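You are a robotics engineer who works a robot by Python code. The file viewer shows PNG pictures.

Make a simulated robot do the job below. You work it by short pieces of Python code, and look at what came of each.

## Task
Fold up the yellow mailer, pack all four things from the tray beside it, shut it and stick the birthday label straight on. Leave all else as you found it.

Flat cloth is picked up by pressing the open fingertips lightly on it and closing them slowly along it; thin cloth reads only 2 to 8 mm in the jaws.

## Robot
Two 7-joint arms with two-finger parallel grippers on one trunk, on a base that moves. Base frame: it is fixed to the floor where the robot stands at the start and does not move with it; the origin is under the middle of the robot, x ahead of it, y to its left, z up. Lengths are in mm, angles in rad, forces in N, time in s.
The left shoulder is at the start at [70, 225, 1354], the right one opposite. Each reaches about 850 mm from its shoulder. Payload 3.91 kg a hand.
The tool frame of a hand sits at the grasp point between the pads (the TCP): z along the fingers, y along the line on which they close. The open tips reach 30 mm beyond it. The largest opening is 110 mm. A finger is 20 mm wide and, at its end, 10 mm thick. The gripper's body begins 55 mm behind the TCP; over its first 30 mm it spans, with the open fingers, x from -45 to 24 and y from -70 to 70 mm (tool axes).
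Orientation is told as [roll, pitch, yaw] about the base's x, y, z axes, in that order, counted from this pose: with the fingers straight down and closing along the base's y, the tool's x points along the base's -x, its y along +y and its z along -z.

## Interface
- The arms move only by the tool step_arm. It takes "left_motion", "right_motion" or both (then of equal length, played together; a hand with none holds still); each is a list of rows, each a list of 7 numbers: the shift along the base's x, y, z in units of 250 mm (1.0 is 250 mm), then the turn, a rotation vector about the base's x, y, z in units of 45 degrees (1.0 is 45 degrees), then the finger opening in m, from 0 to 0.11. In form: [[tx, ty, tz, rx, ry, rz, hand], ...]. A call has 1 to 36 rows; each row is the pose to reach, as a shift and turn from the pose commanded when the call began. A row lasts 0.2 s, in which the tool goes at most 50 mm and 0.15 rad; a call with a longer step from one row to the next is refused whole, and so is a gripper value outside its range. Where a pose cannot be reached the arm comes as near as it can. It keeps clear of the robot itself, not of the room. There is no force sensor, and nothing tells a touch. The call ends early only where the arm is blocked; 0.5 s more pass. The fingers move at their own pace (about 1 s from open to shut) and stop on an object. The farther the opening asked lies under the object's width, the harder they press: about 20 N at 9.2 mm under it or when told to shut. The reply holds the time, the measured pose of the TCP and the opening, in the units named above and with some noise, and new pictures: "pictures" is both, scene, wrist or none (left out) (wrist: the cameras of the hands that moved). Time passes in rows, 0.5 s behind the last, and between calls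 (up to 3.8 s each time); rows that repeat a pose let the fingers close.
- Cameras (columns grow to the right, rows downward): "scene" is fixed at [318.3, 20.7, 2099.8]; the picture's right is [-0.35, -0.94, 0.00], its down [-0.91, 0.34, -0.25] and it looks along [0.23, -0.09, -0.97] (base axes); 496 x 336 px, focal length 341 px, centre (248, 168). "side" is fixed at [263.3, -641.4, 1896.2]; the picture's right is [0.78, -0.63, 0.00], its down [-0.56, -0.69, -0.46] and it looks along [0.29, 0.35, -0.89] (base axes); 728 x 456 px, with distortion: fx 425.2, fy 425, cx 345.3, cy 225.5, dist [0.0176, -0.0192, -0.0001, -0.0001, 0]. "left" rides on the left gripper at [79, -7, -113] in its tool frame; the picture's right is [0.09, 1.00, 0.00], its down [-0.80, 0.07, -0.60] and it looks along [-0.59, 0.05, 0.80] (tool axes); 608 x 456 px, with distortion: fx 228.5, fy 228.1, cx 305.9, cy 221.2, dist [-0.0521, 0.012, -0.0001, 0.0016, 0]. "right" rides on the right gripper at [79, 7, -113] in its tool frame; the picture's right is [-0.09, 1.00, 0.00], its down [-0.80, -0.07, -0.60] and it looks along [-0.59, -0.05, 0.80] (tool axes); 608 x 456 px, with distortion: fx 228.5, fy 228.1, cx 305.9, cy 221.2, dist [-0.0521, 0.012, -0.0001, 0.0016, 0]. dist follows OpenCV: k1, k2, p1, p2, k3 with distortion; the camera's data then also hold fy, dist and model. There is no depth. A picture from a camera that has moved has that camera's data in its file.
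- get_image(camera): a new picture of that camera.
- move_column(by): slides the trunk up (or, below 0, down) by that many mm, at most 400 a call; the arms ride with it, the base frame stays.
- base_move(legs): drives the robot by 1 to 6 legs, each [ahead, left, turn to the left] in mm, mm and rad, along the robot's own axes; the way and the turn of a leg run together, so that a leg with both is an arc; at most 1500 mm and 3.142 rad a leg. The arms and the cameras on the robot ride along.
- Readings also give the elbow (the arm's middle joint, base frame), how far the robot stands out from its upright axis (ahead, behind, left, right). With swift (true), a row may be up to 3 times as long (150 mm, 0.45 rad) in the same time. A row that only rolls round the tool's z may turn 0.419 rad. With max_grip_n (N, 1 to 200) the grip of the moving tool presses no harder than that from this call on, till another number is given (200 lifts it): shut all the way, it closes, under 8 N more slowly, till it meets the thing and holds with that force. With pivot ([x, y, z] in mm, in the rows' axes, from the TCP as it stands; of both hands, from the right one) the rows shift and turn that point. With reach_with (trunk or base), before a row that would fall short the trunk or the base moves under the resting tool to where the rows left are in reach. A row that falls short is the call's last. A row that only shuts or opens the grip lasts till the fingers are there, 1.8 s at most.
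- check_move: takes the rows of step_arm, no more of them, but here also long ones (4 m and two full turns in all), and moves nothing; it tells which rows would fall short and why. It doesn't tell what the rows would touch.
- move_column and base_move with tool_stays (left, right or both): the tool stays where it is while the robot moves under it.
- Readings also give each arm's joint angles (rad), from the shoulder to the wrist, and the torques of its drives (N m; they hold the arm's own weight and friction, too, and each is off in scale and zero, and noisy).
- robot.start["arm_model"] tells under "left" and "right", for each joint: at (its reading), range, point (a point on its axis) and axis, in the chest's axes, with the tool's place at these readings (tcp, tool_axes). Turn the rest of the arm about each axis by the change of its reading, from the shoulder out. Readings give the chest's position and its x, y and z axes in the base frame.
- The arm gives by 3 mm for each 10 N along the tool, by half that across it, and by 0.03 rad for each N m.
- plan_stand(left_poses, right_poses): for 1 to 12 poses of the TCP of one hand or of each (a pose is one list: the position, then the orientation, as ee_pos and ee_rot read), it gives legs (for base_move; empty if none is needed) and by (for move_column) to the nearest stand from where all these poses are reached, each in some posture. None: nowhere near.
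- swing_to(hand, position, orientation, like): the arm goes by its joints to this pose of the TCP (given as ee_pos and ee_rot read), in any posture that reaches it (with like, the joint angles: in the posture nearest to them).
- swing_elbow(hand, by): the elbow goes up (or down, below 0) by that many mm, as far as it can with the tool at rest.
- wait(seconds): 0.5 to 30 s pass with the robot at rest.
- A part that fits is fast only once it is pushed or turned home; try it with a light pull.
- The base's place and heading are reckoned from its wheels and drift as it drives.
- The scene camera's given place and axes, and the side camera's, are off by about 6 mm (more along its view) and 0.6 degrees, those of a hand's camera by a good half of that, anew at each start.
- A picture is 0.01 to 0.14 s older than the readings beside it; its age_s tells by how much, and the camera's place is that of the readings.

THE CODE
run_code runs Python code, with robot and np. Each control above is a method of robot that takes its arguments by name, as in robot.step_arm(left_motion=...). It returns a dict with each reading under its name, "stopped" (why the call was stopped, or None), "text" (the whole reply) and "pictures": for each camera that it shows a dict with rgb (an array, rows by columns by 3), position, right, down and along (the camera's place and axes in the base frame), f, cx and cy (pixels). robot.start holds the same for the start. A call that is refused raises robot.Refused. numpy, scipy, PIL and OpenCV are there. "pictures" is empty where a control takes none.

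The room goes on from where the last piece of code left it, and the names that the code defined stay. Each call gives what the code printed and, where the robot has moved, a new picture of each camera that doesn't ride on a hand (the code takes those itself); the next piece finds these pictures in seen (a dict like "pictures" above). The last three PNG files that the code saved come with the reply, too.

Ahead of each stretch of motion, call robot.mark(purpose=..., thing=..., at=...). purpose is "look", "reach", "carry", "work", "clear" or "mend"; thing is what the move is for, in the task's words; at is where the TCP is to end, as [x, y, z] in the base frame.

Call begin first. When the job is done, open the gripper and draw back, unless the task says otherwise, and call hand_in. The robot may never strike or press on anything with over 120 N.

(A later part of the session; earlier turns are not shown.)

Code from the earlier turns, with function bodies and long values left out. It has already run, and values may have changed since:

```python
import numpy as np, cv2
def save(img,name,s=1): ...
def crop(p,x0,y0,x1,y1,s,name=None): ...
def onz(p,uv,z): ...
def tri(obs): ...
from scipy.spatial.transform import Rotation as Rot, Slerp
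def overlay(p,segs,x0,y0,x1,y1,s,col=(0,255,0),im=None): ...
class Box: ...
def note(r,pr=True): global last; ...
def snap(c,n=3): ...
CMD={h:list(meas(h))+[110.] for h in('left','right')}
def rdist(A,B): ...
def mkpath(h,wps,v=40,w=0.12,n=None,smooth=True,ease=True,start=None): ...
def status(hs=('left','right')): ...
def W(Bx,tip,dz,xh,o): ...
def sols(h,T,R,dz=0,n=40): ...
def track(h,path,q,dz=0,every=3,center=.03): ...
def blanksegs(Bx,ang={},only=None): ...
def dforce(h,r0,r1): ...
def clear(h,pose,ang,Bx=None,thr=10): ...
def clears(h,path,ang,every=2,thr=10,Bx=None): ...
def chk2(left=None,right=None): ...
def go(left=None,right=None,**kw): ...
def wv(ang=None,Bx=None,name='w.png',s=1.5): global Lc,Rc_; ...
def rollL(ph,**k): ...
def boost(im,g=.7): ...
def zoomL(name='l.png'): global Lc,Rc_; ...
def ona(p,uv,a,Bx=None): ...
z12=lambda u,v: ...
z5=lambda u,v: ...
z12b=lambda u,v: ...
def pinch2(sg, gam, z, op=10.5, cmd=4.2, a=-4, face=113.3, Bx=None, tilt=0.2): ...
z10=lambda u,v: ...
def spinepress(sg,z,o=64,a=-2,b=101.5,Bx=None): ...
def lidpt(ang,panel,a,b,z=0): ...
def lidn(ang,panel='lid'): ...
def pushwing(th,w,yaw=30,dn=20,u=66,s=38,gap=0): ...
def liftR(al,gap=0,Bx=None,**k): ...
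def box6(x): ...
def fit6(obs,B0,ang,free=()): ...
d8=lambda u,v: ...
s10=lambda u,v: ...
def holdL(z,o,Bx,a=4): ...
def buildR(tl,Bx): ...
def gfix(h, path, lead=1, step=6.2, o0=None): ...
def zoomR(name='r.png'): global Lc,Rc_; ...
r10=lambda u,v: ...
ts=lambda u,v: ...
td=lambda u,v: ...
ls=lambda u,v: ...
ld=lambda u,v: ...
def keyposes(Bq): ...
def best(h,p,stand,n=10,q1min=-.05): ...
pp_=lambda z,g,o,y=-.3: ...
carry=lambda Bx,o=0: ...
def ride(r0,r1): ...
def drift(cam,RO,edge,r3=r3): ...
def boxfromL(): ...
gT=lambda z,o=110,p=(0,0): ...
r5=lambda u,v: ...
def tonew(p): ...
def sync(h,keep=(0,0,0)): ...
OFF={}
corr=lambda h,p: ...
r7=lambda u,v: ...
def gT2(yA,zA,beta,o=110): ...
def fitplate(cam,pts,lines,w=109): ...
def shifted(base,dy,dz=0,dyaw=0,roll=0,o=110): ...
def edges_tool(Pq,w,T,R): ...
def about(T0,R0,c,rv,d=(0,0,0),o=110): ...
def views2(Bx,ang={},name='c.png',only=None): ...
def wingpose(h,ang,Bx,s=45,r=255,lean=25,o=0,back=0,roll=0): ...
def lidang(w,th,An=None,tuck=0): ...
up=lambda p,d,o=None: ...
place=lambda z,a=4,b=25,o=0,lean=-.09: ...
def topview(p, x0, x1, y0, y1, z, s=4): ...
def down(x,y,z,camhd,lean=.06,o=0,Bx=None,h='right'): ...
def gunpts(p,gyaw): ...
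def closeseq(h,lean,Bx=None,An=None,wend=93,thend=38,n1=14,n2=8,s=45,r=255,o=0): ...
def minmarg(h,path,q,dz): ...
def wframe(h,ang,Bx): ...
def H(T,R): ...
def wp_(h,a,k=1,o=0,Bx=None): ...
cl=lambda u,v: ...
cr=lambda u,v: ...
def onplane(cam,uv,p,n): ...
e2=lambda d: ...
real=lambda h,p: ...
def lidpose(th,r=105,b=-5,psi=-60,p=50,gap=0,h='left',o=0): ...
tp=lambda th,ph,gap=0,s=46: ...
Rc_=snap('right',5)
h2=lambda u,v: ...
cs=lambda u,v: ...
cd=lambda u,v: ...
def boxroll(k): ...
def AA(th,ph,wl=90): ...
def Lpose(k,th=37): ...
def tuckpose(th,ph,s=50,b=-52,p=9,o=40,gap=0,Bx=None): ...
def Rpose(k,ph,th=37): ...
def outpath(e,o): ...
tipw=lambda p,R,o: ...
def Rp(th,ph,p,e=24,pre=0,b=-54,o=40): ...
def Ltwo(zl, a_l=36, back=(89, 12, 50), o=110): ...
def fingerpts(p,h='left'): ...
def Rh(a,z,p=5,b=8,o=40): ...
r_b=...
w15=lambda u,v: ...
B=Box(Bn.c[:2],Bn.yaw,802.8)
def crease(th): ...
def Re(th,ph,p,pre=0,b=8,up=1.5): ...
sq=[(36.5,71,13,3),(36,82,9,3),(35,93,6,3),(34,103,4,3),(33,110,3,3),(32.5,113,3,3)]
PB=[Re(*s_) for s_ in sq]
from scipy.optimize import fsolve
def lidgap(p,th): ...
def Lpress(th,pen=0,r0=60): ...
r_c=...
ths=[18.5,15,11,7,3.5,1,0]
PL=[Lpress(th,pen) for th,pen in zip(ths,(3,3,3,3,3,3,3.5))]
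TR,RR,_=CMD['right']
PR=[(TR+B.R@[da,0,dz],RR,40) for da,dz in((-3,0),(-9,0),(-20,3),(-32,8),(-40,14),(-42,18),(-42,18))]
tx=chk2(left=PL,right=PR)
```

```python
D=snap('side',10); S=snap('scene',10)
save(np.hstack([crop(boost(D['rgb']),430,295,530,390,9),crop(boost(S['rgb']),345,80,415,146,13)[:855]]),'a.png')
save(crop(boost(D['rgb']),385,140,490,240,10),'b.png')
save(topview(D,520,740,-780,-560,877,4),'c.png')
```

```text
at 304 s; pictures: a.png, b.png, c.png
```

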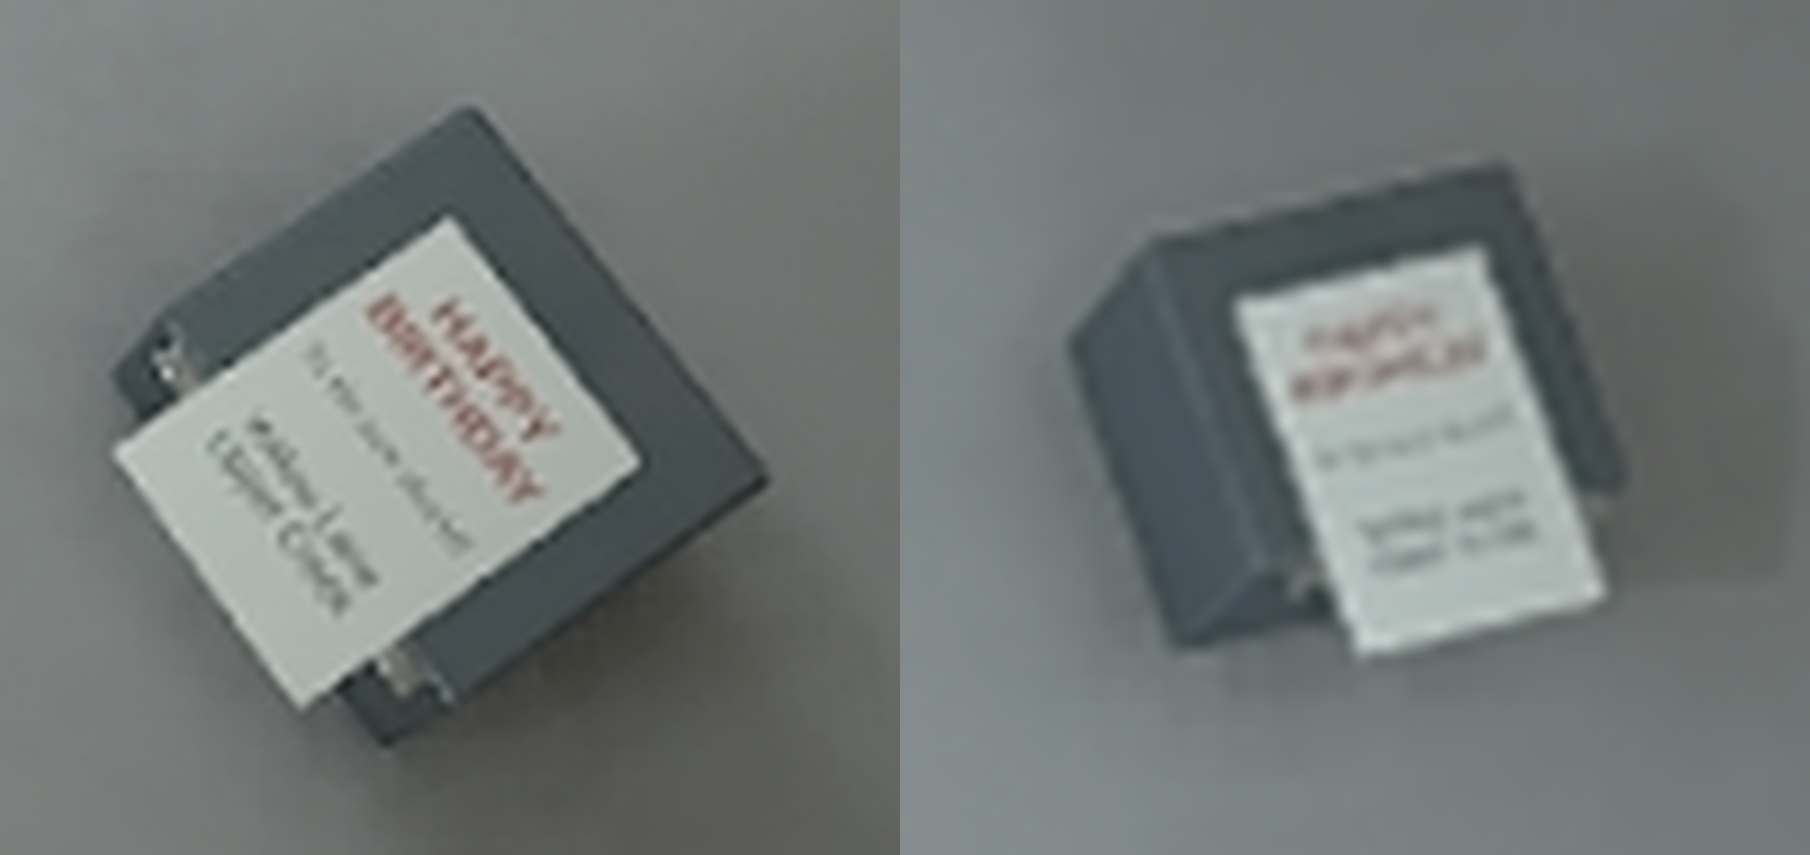

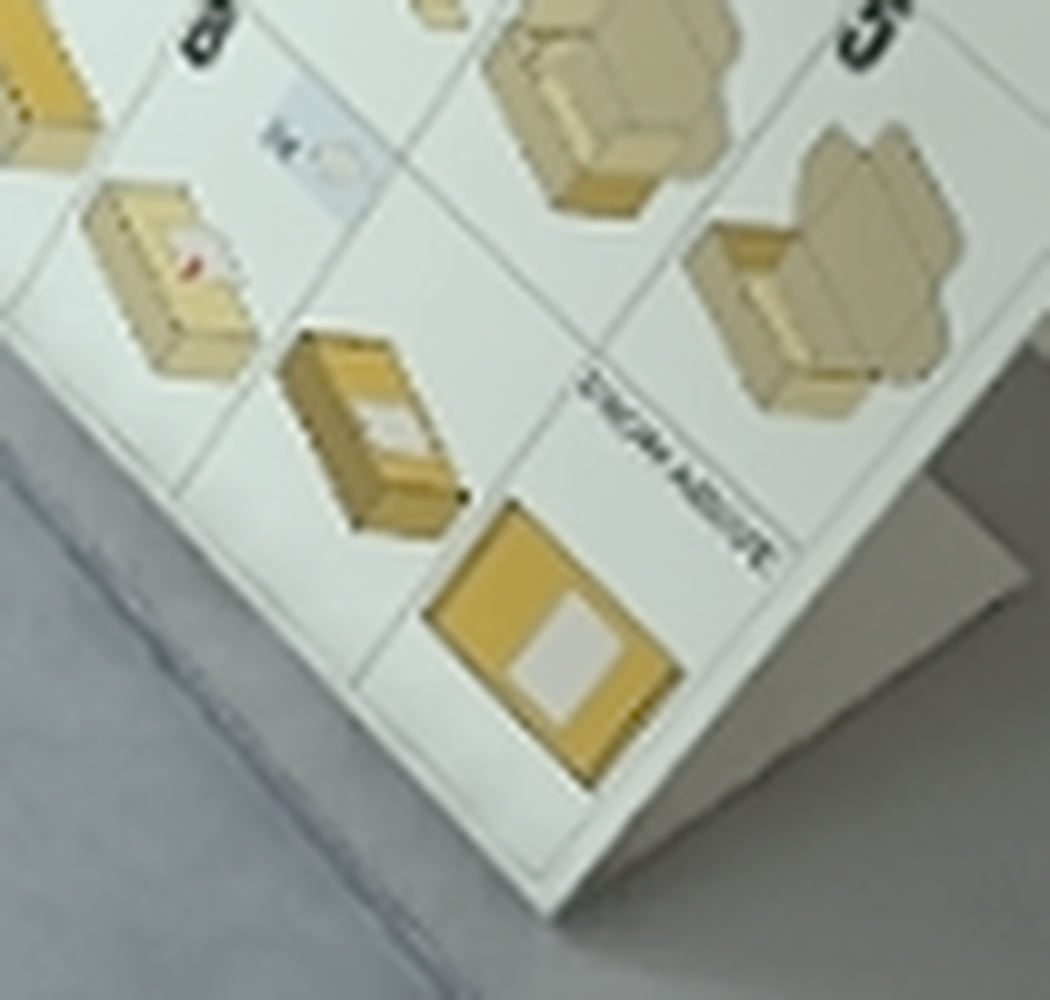

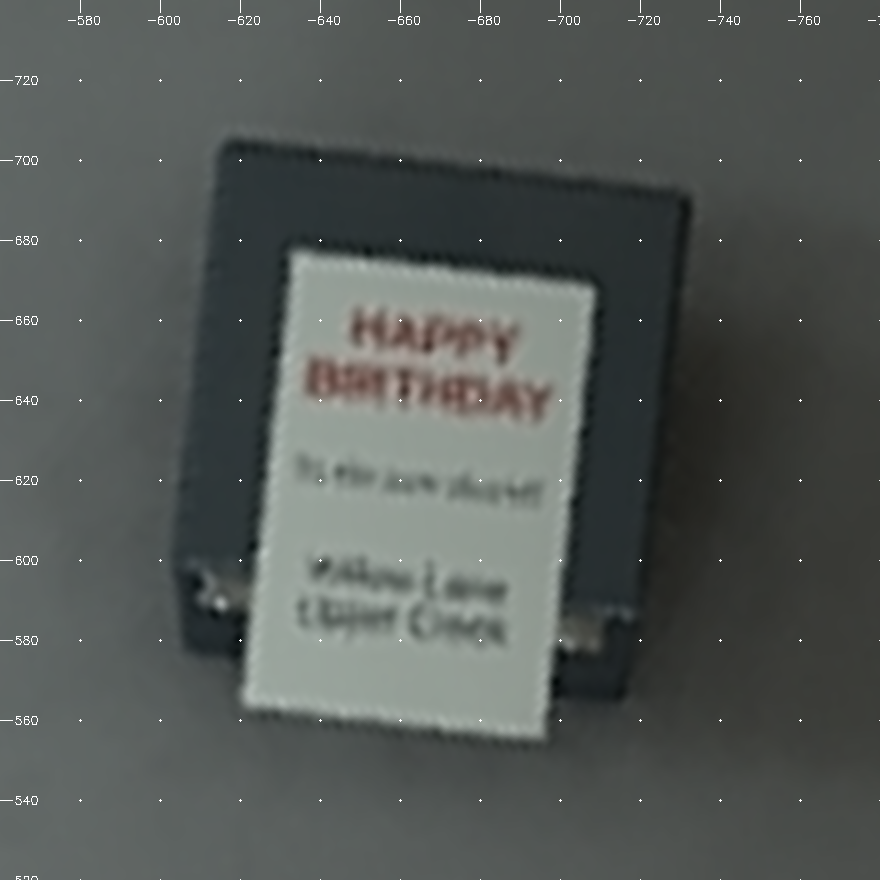

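```python
Hh=cv2.getPerspectiveTransform(np.float32([(513,500),(682,672),(590,788),(425,615)]),np.float32([(77.5,113),(77.5,-113),(-77.5,-113),(-77.5,113)]))
X=cv2.perspectiveTransform(np.float32([[(572,587),(630,647),(565,727),(508,670)]]),Hh)[0]; print(X.round(),X.mean(0))
Lb=Box((616.5,-664.5),np.radians(-6),877)
def lab(Bx,c=(0,0,0),slope=0,psi=0,side=-1,dep=17,off=0,back=0,o=0):
    # hand that pinches the near end of a label whose centre is c in Bx, sloping down to its far end
    Q=Rot.from_rotvec([0,np.radians(slope),0]).as_matrix(); d=Q@[np.cos(np.radians(psi)),np.sin(np.radians(psi)),0]
    tip=np.array(c,float)+Q@[-57+dep,off,0]-d*back; x=Q@np.array([-np.sin(np.radians(psi)),np.cos(np.radians(psi)),0])*side
    return W(Bx,tip,d,x,o)
import time; t0=time.time()
seeds=[np.array(s_) for s_ in([-.28,0,-1.05,1.1,1.1,.46,1.9],[-.28,0,-1.05,1.1,1.1,.46,-1.2],[.5,.6,-1.2,1.,0,0,1.5],[.5,.6,-1.2,1.,0,0,-1.5],[0.3,.3,-.5,.9,0,.5,0])]
for stand in((150,200,-.046,1250),(150,200,-.046,1150),(150,200,-.3,1250),(150,200,-.5,1300),(150,100,-.046,1250),(150,50,-.046,1300),(150,0,-.046,1414),(150,0,-.046,1300),(150,100,-.25,1300),(150,100,-.25,1414)):
    out=[]
    for psi in(0,-20):
        for side in(-1,1):
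            m=[best('right',p,stand,n=5,q1min=-.35)[0] for p in(lab(Lb,psi=psi,side=side),lab(Lb,(0,0,40),psi=psi,side=side),lab(B,(0,-18,85),9,psi=psi,side=side))]
            out.append((psi,side,np.round(m,2).tolist()))
    print(stand,out)
print(time.time()-t0)
```

```text
[[ 57.  17.]
 [ 57. -61.]
 [-52. -59.]
 [-54.  17.]] [  2.27 -21.54]
(150, 200, -0.046, 1250) [(0, -1, [-1.0, -1.0, 0.49]), (0, 1, [-1.0, -1.0, 0.57]), (-20, -1, [-1.0, 0.32, 0.22]), (-20, 1, [-1.0, 0.24, 0.18])]
(150, 200, -0.046, 1150) [(0, -1, [-1.0, -1.0, 0.35]), (0, 1, [-1.0, -1.0, 0.35]), (-20, -1, [0.67, 0.75, 0.19]), (-20, 1, [0.62, 0.78, 0.16])]
(150, 200, -0.3, 1250) [(0, -1, [-1.0, -1.0, 0.57]), (0, 1, [-1.0, -1.0, 0.52]), (-20, -1, [-1.0, -1.0, 0.2]), (-20, 1, [-1.0, -1.0, 0.16])]
(150, 200, -0.5, 1300) [(0, -1, [-1.0, -1.0, 0.5]), (0, 1, [-1.0, -1.0, 0.43]), (-20, -1, [-1.0, -1.0, 0.14]), (-20, 1, [-1.0, -1.0, 0.1])]
(150, 100, -0.046, 1250) [(0, -1, [0.42, 0.65, 0.33]), (0, 1, [0.31, 0.56, 0.28]), (-20, -1, [0.87, 0.69, -1.0]), (-20, 1, [0.92, 0.93, -1.0])]
(150, 50, -0.046, 1300) [(0, -1, [0.5, 0.74, 0.15]), (0, 1, [0.42, 0.71, 0.11]), (-20, -1, [0.86, 0.75, -1.0]), (-20, 1, [0.86, 0.84, -1.0])]
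(150, 0, -0.046, 1414) [(0, -1, [-1, -1, -1]), (0, 1, [-1, -1, -1]), (-20, -1, [0.28, 0.65, -1.0]), (-20, 1, [0.26, 0.74, -1.0])]
(150, 0, -0.046, 1300) [(0, -1, [0.81, 0.72, -1.0]), (0, 1, [0.83, 0.83, -1.0]), (-20, -1, [0.78, 0.64, -1.0]), (-20, 1, [0.76, 0.76, -1.0])]
(150, 100, -0.25, 1300) [(0, -1, [-1.0, -1.0, 0.27]), (0, 1, [-1.0, -1.0, 0.22]), (-20, -1, [0.53, 0.78, -1.0]), (-20, 1, [0.51, 0.8, -1.0])]
(150, 100, -0.25, 1414) [(0, -1, [-1.0, -1.0, 0.06]), (0, 1, [-1, -1, -1]), (-20, -1, [-1, -1, -1]), (-20, 1, [-1, -1, -1])]
31.266910791397095
at 304 s; pictures: none, as the robot has not moved
```

```python
for z in(1120,1160,1200):
    stand=(154.5,200.5,-.0497,z); out=[]
    for psi in(-8,-12,-16,-20):
        m=[best('right',p,stand,n=4,q1min=-.38)[0] for p in(lab(Lb,psi=psi),lab(B,(0,-20,85),9,psi=psi),lab(B,(0,-20,85),9,psi=psi,back=45))]
        out.append((psi,np.round(m,2).tolist()))
    print(z,out)
for nm,p in(('label',lab(Lb,psi=-15)),('box',lab(B,(0,-20,85),9,psi=-15))):
    print(nm); sols('right',p[0],p[1],dz=1160-1414,n=30)
def eepose(p):
    R0=np.diag([-1,1,-1.]); return [*map(float,p[0]),*map(float,Rot.from_matrix(p[1]@R0.T).as_euler('xyz'))]
print(robot.plan_stand(right_poses=[eepose(lab(Lb,psi=-15)),eepose(lab(B,(0,-20,85),9,psi=-15))])['text'])
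# chair back
for nm,a,b in(('seat FL',(329,214),(327,366)),): print(nm,tri([(S,np.array(a,float)),(D,np.array(b,float))]))
for uv in((416,213),(490,197),(430,305)): print([onz(S,np.array(uv,float),z).round() for z in(450,700,900)])
```

```text
1120 [(-8, [0.42, 0.33, 0.29]), (-12, [0.51, 0.29, 0.29]), (-16, [0.61, 0.24, 0.24]), (-20, [0.71, 0.17, 0.16])]
1160 [(-8, [-1.0, 0.35, 0.34]), (-12, [0.37, 0.32, 0.31]), (-16, [0.48, 0.28, 0.28]), (-20, [0.57, 0.2, 0.2])]
1200 [(-8, [-1.0, 0.38, 0.36]), (-12, [-1.0, 0.34, 0.33]), (-16, [0.16, 0.3, 0.29]), (-20, [0.41, 0.23, 0.21])]
label
   [1.06, 0.94, 2.53, 0.51, 0.39, -1.21, 2.19] marg 0.04 elbow [-294.98 -471.03  263.75] w5 [-277.05 -723.66  131.34]
   [0.01, 1.0, 0.37, 0.55, -0.27, 0.73, -0.83] marg 0.51 elbow [-413.   -470.82  204.75] w5 [-307.03 -719.14  111.04]
   [0.35, 1.03, -0.71, 0.17, 0.73, 0.73, 0.24] marg 0.14 elbow [-361.93 -467.    207.75] w5 [-301.43 -705.4    62.22]
   [0.3, 1.04, 0.47, 0.23, -0.7, 0.71, -1.32] marg 0.20 elbow [-374.42 -479.75  227.17] w5 [-315.99 -738.79  121.53]
   [0.15, 1.09, -0.44, 0.4, 0.58, 0.7, 0.06] marg 0.37 elbow [-394.3  -476.85  216.95] w5 [-303.01 -705.31   71.53]
box
   [-0.7, -0.36, -0.83, 2.02, 0.69, 0.25, -2.22] marg 0.04 elbow [-574.76  -82.68  138.8 ] w5 [-319.4    45.13  150.26]
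   [-0.33, -0.1, -1.06, 1.96, 1.19, 0.05, -2.02] marg 0.28 elbow [-498.95 -159.18   74.48] w5 [-320.76   54.66  139.26]
legs: [[-150.0, -150.0, 0.0]]
by: -400.0
seat FL (array([ 347.71, -423.23,  444.45]), [array([-0. , -0.1]), array([-0.2,  0.1])])
[array([ 204., -821.,  450.]), array([ 221., -694.,  700.]), array([ 235., -592.,  900.])]
[array([  147., -1201.,   450.]), array([  173., -1016.,   700.]), array([ 193., -869.,  900.])]
[array([-194., -688.,  450.]), array([-117., -581.,  700.]), array([ -55., -495.,  900.])]
at 304 s; pictures: scene, side
```

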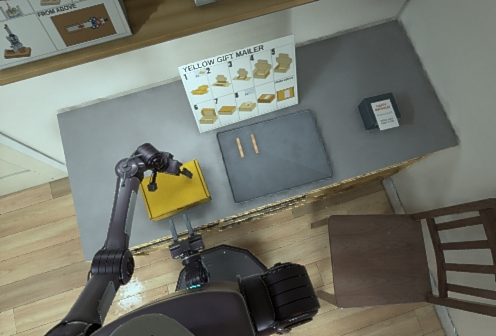

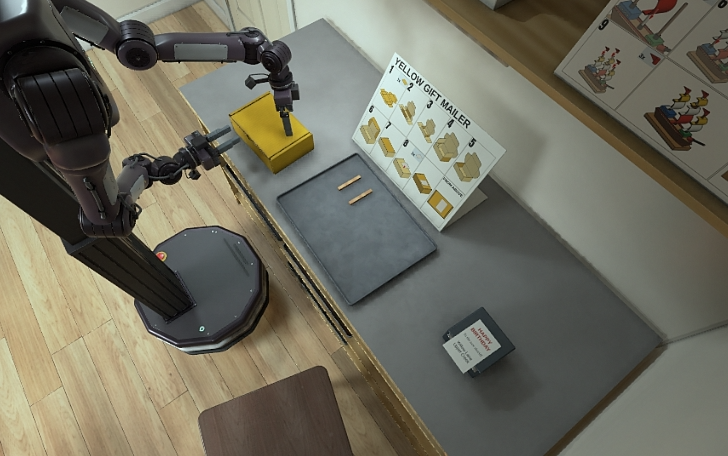

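```python
for dz in(1414-1150,1414-1250):
    for nm,p in(('label',lab(Lb,psi=-15)),('box',lab(B,(0,-20,85),9,psi=-15))):
        q=corr('right',(p[0]+[0,0,dz],p[1],20)); mid=(CMD['right'][0]+[0,0,dz],CMD['right'][1],20)
        print(dz,nm,chk2(right=mkpath('right',[mid,q],v=45))[-420:],'\n')
```

```text
264 label right hand would fall short: row 9, 10, 11, 12, 13, 14, 15, 16, 17, 18, 19, 20, 21, 22, 23, 24, 25, 26, 27, 28, 29, 30, 31, 32, 33, 34 (row 9: the arm would meet the robot's body; short by 7.0 mm and 0.0 rad; another posture of the arm reaches the last pose; with reach_with the robot looks for a place from which the rows are in reach) 

264 box all short: row 7, 8, 9, 10, 11, 12, 13, 14, 15, 16, 17, 18, 19, 20, 21, 22, 23 (row 7: the arm would meet the robot's body; short by 15.0 mm and 0.0 rad; no clear posture reaches the last pose from here; it does with the base -71.0 mm ahead and 71.0 to the left; it does with the tool turned by [-0.07, -0.262, 0.017] rad about the base axes; with reach_with the robot looks for a place from which the rows are in reach) 

164 label right hand would fall short: row 35 (row 35: the arm is stretched; short by 29.0 mm and 0.035 rad; the last pose is in reach with the trunk moved by -50.0 mm; with reach_with the robot looks for a place from which the rows are in reach) 

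164 box every row is in reach
at 304 s; pictures: scene, side
```

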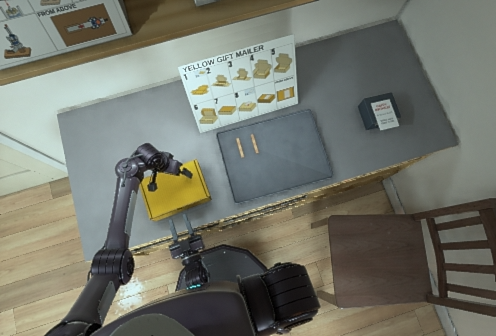

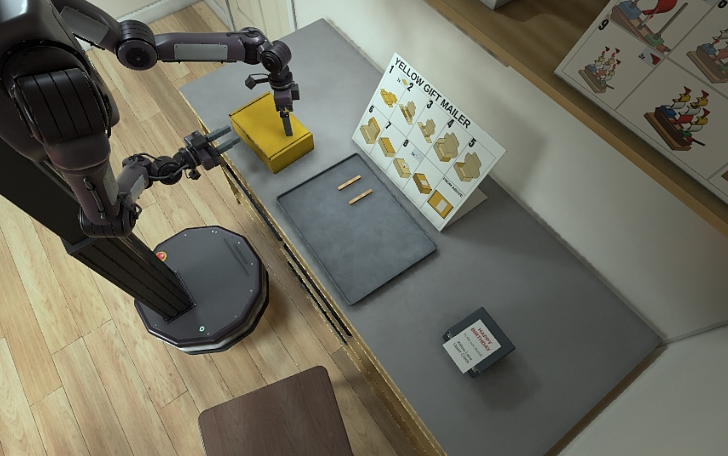

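```python
OFF['left']=np.array([2.2,-2,-5.]); sync('right')
def Lv(a,b,z,o=0,lean=.25,Bx=None,la=.08): return corr('left',W(Bx or B,(a,b,z),(la,-lean,-1),(0,1,0),o))
TL,RL,_=CMD['left']; hov=Lv(25,5,150,0)
mid=Slerp([0,1],Rot.from_matrix([RL,hov[1]]))
l1=(TL+B.R@[3,0,18],RL,110); l2=(TL+B.R@[0,12,62],mid(.15).as_matrix(),100)
PL=gfix('left',mkpath('left',[l1,l2,hov],v=30,w=.13),lead=0)
clears('left',[real('left',p) for p in PL],AA(0,90),every=1,thr=8); print([round(p[2]) for p in PL])
q=track('left',PL,last['left_joint angles'],every=20)
for dz in(-80,-160,-230): q=track('left',[hov],q,dz=dz)
for dz in(-120,): track('left',[Lv(48,-20,76),Lv(0,-20,76),Lv(-45,-20,76)],q,dz=dz,every=1)
PS=-15; TR,RR,_=CMD['right']
via=corr('right',lab(Lb,(-35,130,25),psi=PS,back=30,o=24)); print(via[0]+30*via[1][:,2])
mid=Slerp([0,1],Rot.from_matrix([RR,via[1]]))
PR=[(p[0],p[1],24) for p in mkpath('right',[(np.array([478,-30,916.]),mid(.35).as_matrix(),24),(np.array([482,-280,912.]),mid(.75).as_matrix(),24),via],v=46,w=.135)]
clears('right',[real('right',p) for p in PR],AA(0,90),every=1,thr=25)
print(len(PL),len(PR),chk2(left=PL+[PL[-1]]*(len(PR)-len(PL)),right=PR))
q=track('right',PR,last['right_joint angles'],every=6)
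for dz in(-80,-160,-230): q=track('right',[via],q,dz=dz)
q=track('right',mkpath('right',[lab(Lb,psi=PS,back=45),lab(Lb,psi=PS)],start=via),q,dz=-230,every=10)
```

```text
left 0 [ 57.98 -35.89  80.5 ] {'fin+:B': 6, 'fin+:lid': 6}
[110, 110, 99, 89, 76, 61, 45, 29, 14, 0]
left 0 [0.53, -0.17, -0.19, 0.86, -0.83, -1.37, 0.52] err 0.0 marg 0.23 elbow [-221.5   168.35  367.52] w5 [ 41.72  76.11 305.55] w6 [ 71.66   7.53 300.98]
left 9 [0.19, -0.26, -0.0, 1.5, -0.92, -1.61, -0.55] err 0.0 marg 0.14 elbow [-315.32  152.26  330.72] w5 [-31.71 121.52 346.63] w6 [  5.86  60.2  367.79]
left 0 [0.16, -0.31, -0.14, 1.74, -0.26, -1.82, -1.09] err 0.0 marg 0.09 elbow [-324.97  137.58  253.33] w5 [-56.1   88.65 336.66] w6 [  5.87  60.18 367.8 ]
left 0 [0.17, -0.2, -0.33, 1.9, 0.18, -1.82, -1.32] err 28.6 marg 0.19 elbow [-321.87  164.45  165.84] w5 [-84.64  74.34 297.12] w6 [-19.96  64.66 333.76]
left 0 [0.17, -0.2, -0.36, 2.01, 0.18, -1.82, -1.28] err 54.9 marg 0.19 elbow [-319.64  165.54   96.06] w5 [-99.59  78.36 256.08] w6 [-39.49  69.5  300.02]
left 0 [0.24, -0.26, -0.28, 1.55, 0.16, -1.69, -1.35] err 0.0 marg 0.15 elbow [-303.35  148.58  215.09] w5 [-42.47  48.81 275.27] w6 [ 28.88  35.17 293.8 ]
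left 1 [0.1, -0.21, -0.37, 1.73, 0.18, -1.72, -1.31] err 0.0 marg 0.20 elbow [-342.04  164.03  202.27] w5 [-89.37  50.83 272.79] w6 [-19.12  35.17 293.8 ]
left 2 [-0.02, -0.14, -0.46, 1.87, 0.22, -1.73, -1.27] err 0.0 marg 0.26 elbow [-375.88  183.7   195.13] w5 [-133.35   53.4   271.52] w6 [-64.13  35.18 293.8 ]
[ 526.1 -513.2  901.6]
10 18 left hand would fall short: row 9, 10, 11, 12, 13, 14, 15, 16, 17, 18 (row 9: the arm would meet the robot's body; short by 7.0 mm and 0.122 rad; another posture of the arm reaches the last pose; with reach_with the robot looks for a place from which the rows are in reach)
right hand would fall short: row 18 (row 18: the arm is stretched; short by 7.0 mm and 0.017 rad; the last pose is in reach with the trunk moved by -100.0 mm; with reach_with the robot looks for a place from which the rows are in reach)
right 0 [-0.32, 0.06, -1.01, 1.21, 1.09, 0.45, 0.3] err 0.0 marg 0.38 elbow [-500.29 -208.85  323.94] w5 [-396.9    -3.6   154.08] w6 [-331.54  -16.73  119.67]
right 6 [-0.51, 0.49, -0.71, 1.52, 1.0, 0.33, -0.02] err 0.0 marg 0.47 elbow [-543.75 -333.39  368.83] w5 [-402.26 -196.58  161.61] w6 [-337.11 -221.22  133.74]
right 12 [-0.47, 0.66, -0.37, 1.14, 0.92, 0.43, -0.15] err 0.0 marg 0.55 elbow [-519.59 -384.08  388.57] w5 [-385.04 -407.    137.48] w6 [-330.17 -454.84  119.34]
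right 17 [0.13, 0.63, 0.19, 0.18, 0.0, 1.1, -0.98] err 2.9 marg 0.14 elbow [-378.99 -396.58  377.58] w5 [-332.62 -573.66  158.12] w6 [-315.63 -620.87  102.35]
right 0 [-0.36, 0.6, 0.43, 0.95, 0.04, 0.72, -0.87] err 0.0 marg 0.80 elbow [-495.79 -383.2   298.33] w5 [-355.73 -572.65  136.56] w6 [-315.52 -623.49   98.78]
right 0 [-0.57, 0.6, 0.59, 1.3, 0.0, 0.52, -0.8] err 0.0 marg 0.58 elbow [-543.74 -382.76  240.4 ] w5 [-365.87 -574.77  125.62] w6 [-315.52 -623.48   98.79]
right 0 [-0.68, 0.59, 0.76, 1.51, -0.09, 0.39, -0.75] err 0.0 marg 0.47 elbow [-567.96 -381.4   185.9 ] w5 [-372.11 -578.19  118.15] w6 [-315.52 -623.48   98.79]
right 0 [-0.61, 0.63, 0.77, 1.39, -0.15, 0.44, -0.78] err 0.0 marg 0.54 elbow [-551.   -391.86  182.78] w5 [-370.25 -602.74  115.43] w6 [-315.9  -649.35   93.03]
right 5 [0.18, 1.01, 0.17, 0.36, -0.2, 0.84, -0.79] err 0.0 marg 0.33 elbow [-386.31 -470.8   231.51] w5 [-299.69 -716.36  113.73] w6 [-267.86 -771.6    74.19]
at 304 s; pictures: scene, side
```

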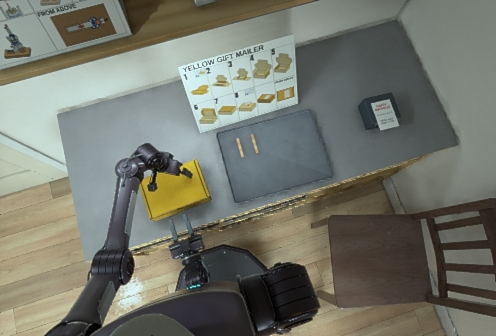

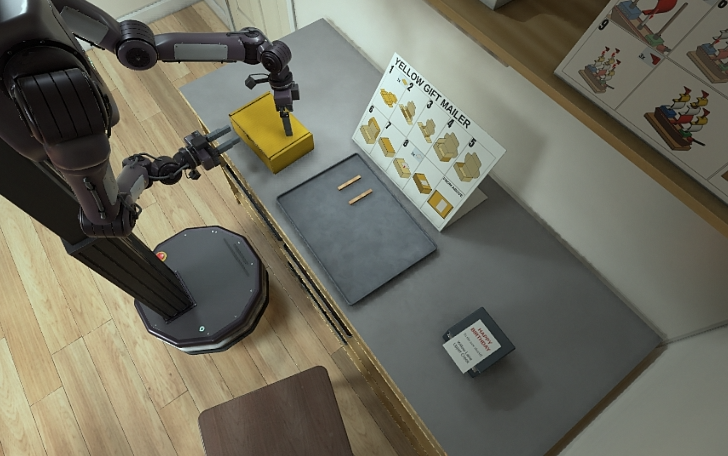

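```python
import inspect
from PIL import Image
P_={c:robot.get_image(camera=c)['pictures'][c] for c in('scene','side','left','right')}
Image.fromarray(P_['scene']['rgb']).resize((1240,840),Image.LANCZOS).save('a.png')
Image.fromarray(P_['side']['rgb']).resize((1456,912),Image.LANCZOS).save('b.png')
Image.fromarray(np.hstack([P_['left']['rgb'],P_['right']['rgb']])).save('c.png')
status()
```

```text
t 304.3 chest z 1414.3
left tip(B) [ 54.28 -36.31  62.87] err [ 1.81 -2.53 -3.51] rot err 0.015 open 108.9 q [0.553, -0.164, -0.23, 0.78, -0.759, -1.297, 0.466] tau [18.75, -6.21, 0.37, 5.09, -0.26, -0.01, 0.06] elbow [-218.78  168.69  369.7 ]
right tip(B) [-108.7     9.92  104.35] err [ 1.33 -3.45  0.4 ] rot err 0.006 open 40.0 q [-0.281, -0.023, -1.049, 1.101, 1.126, 0.461, 0.394] tau [0.39, -6.73, -2.21, 7.52, 0.87, 0.94, 0.16] elbow [-487.78 -186.37  322.6 ]
at 304 s; pictures: a.png, b.png, c.png
```

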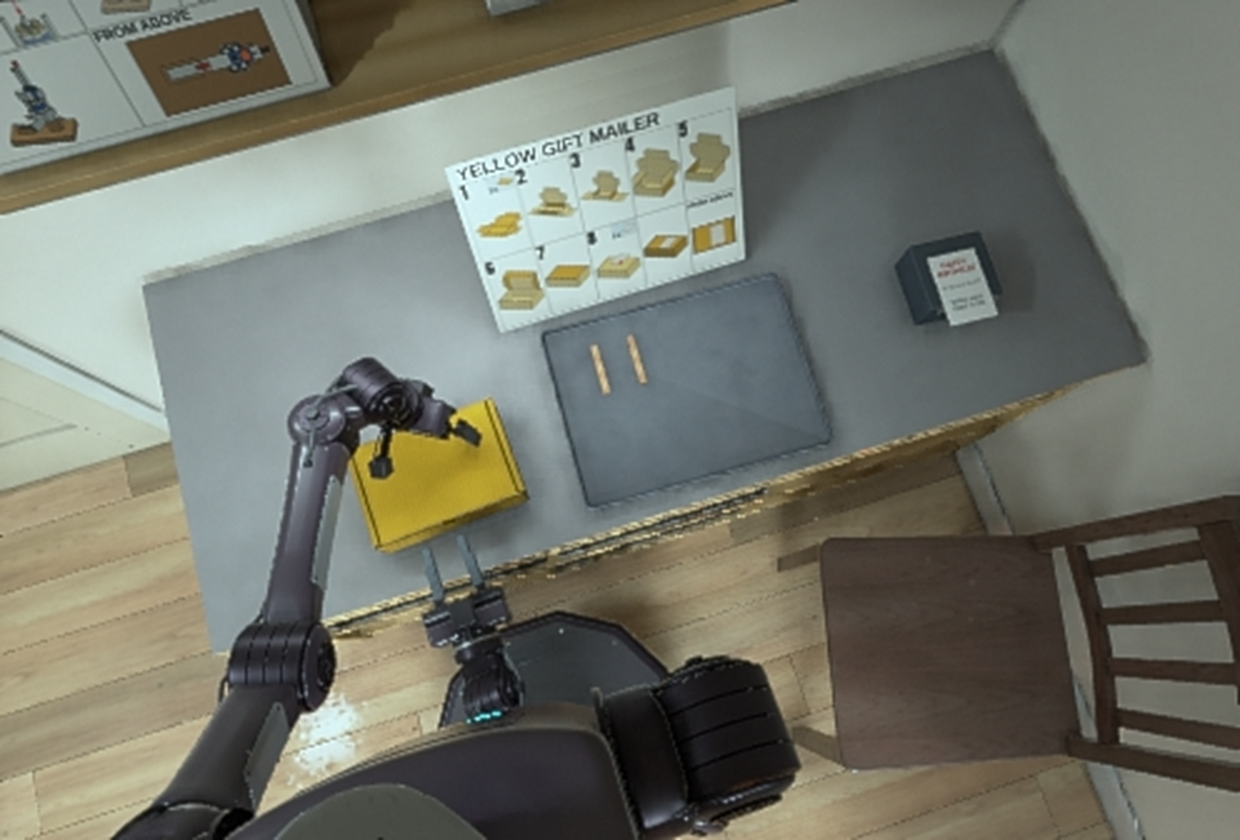

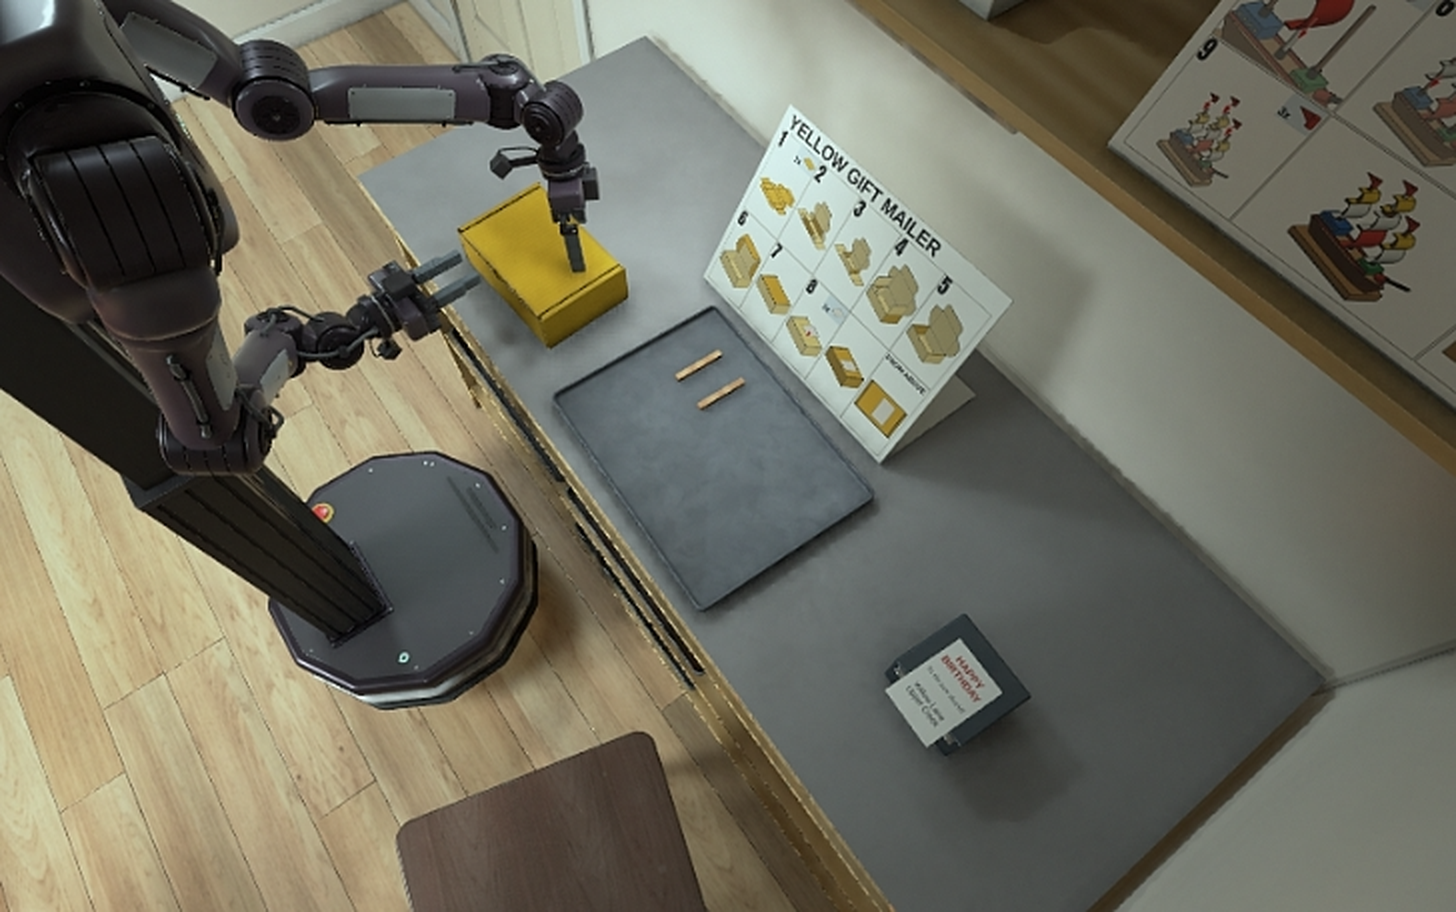

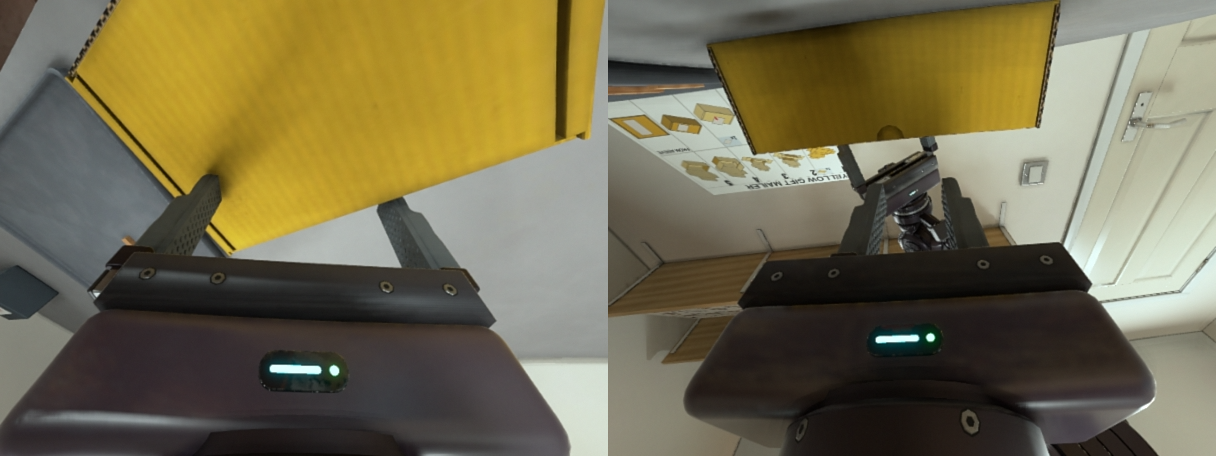

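```python
S=snap('scene',8); D=snap('side',8); Rc_=snap('right',6)
crop(S,225,70,305,120,14,'a.png')
crop(D,385,145,470,235,10,'b.png')
crop(Rc_,0,80,260,200,5,'c.png')
```

```text
at 304 s; pictures: a.png, b.png, c.png
```

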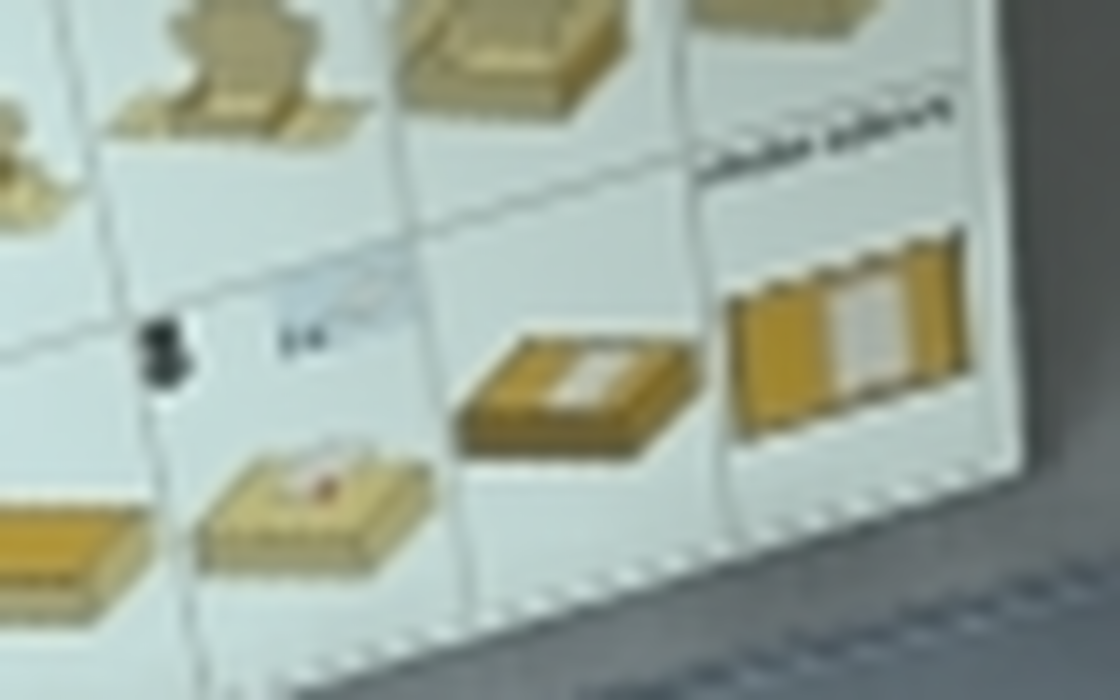

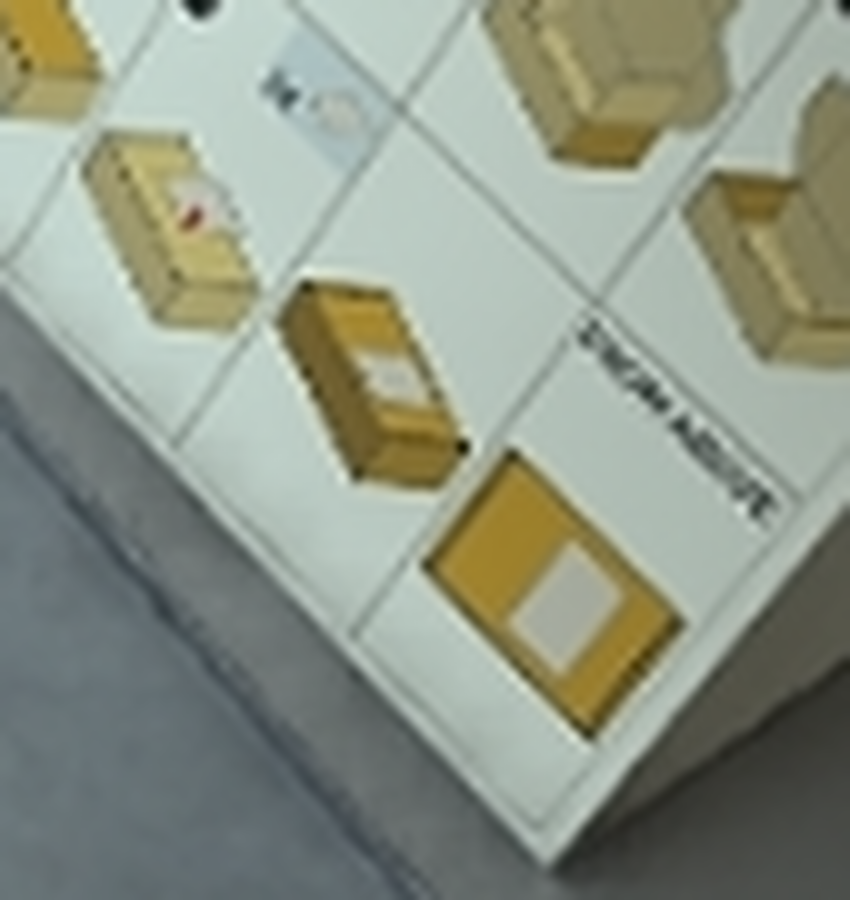

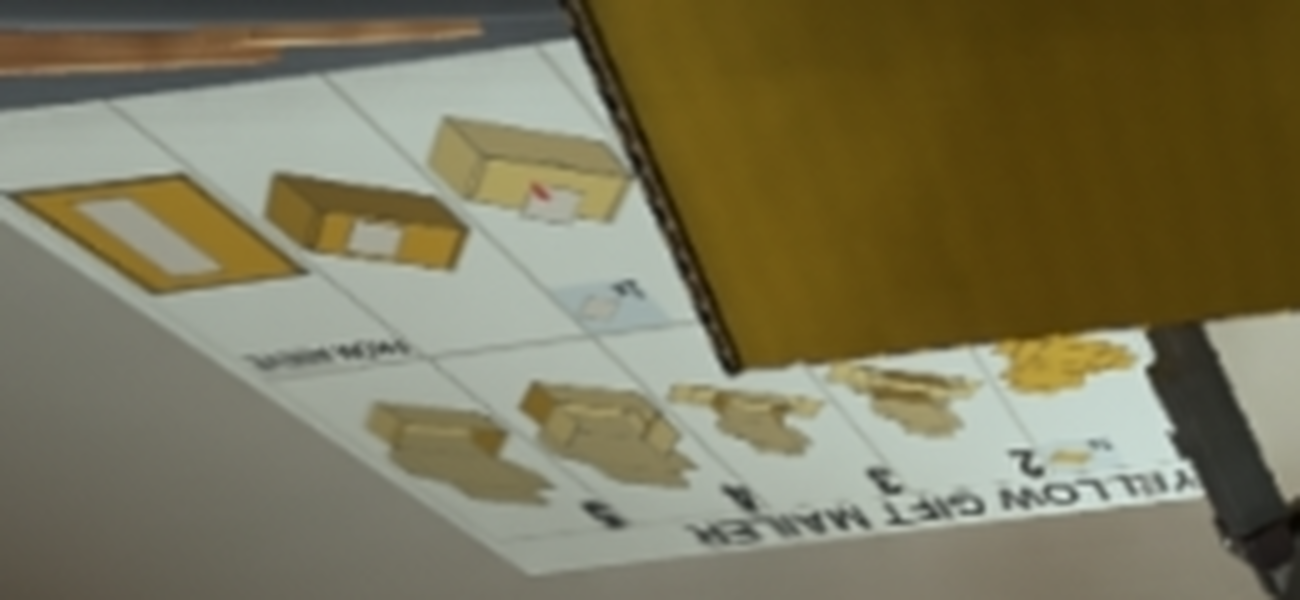

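```python
AN=AA(0,90)
Lc=snap('left',6)
sg=blanksegs(B,AN,['lid','F','oL','oR','sL','sR'])
save(overlay(Lc,sg,0,0,608,300,2.5),'a.png')
save(overlay(Rc_,sg,60,0,500,200,3.2),'b.png')
save(np.hstack([overlay(S,sg,125,145,225,230,8),overlay(D,sg,220,90,320,175,8)]),'c.png')
```

```text
at 304 s; pictures: a.png, b.png, c.png
```

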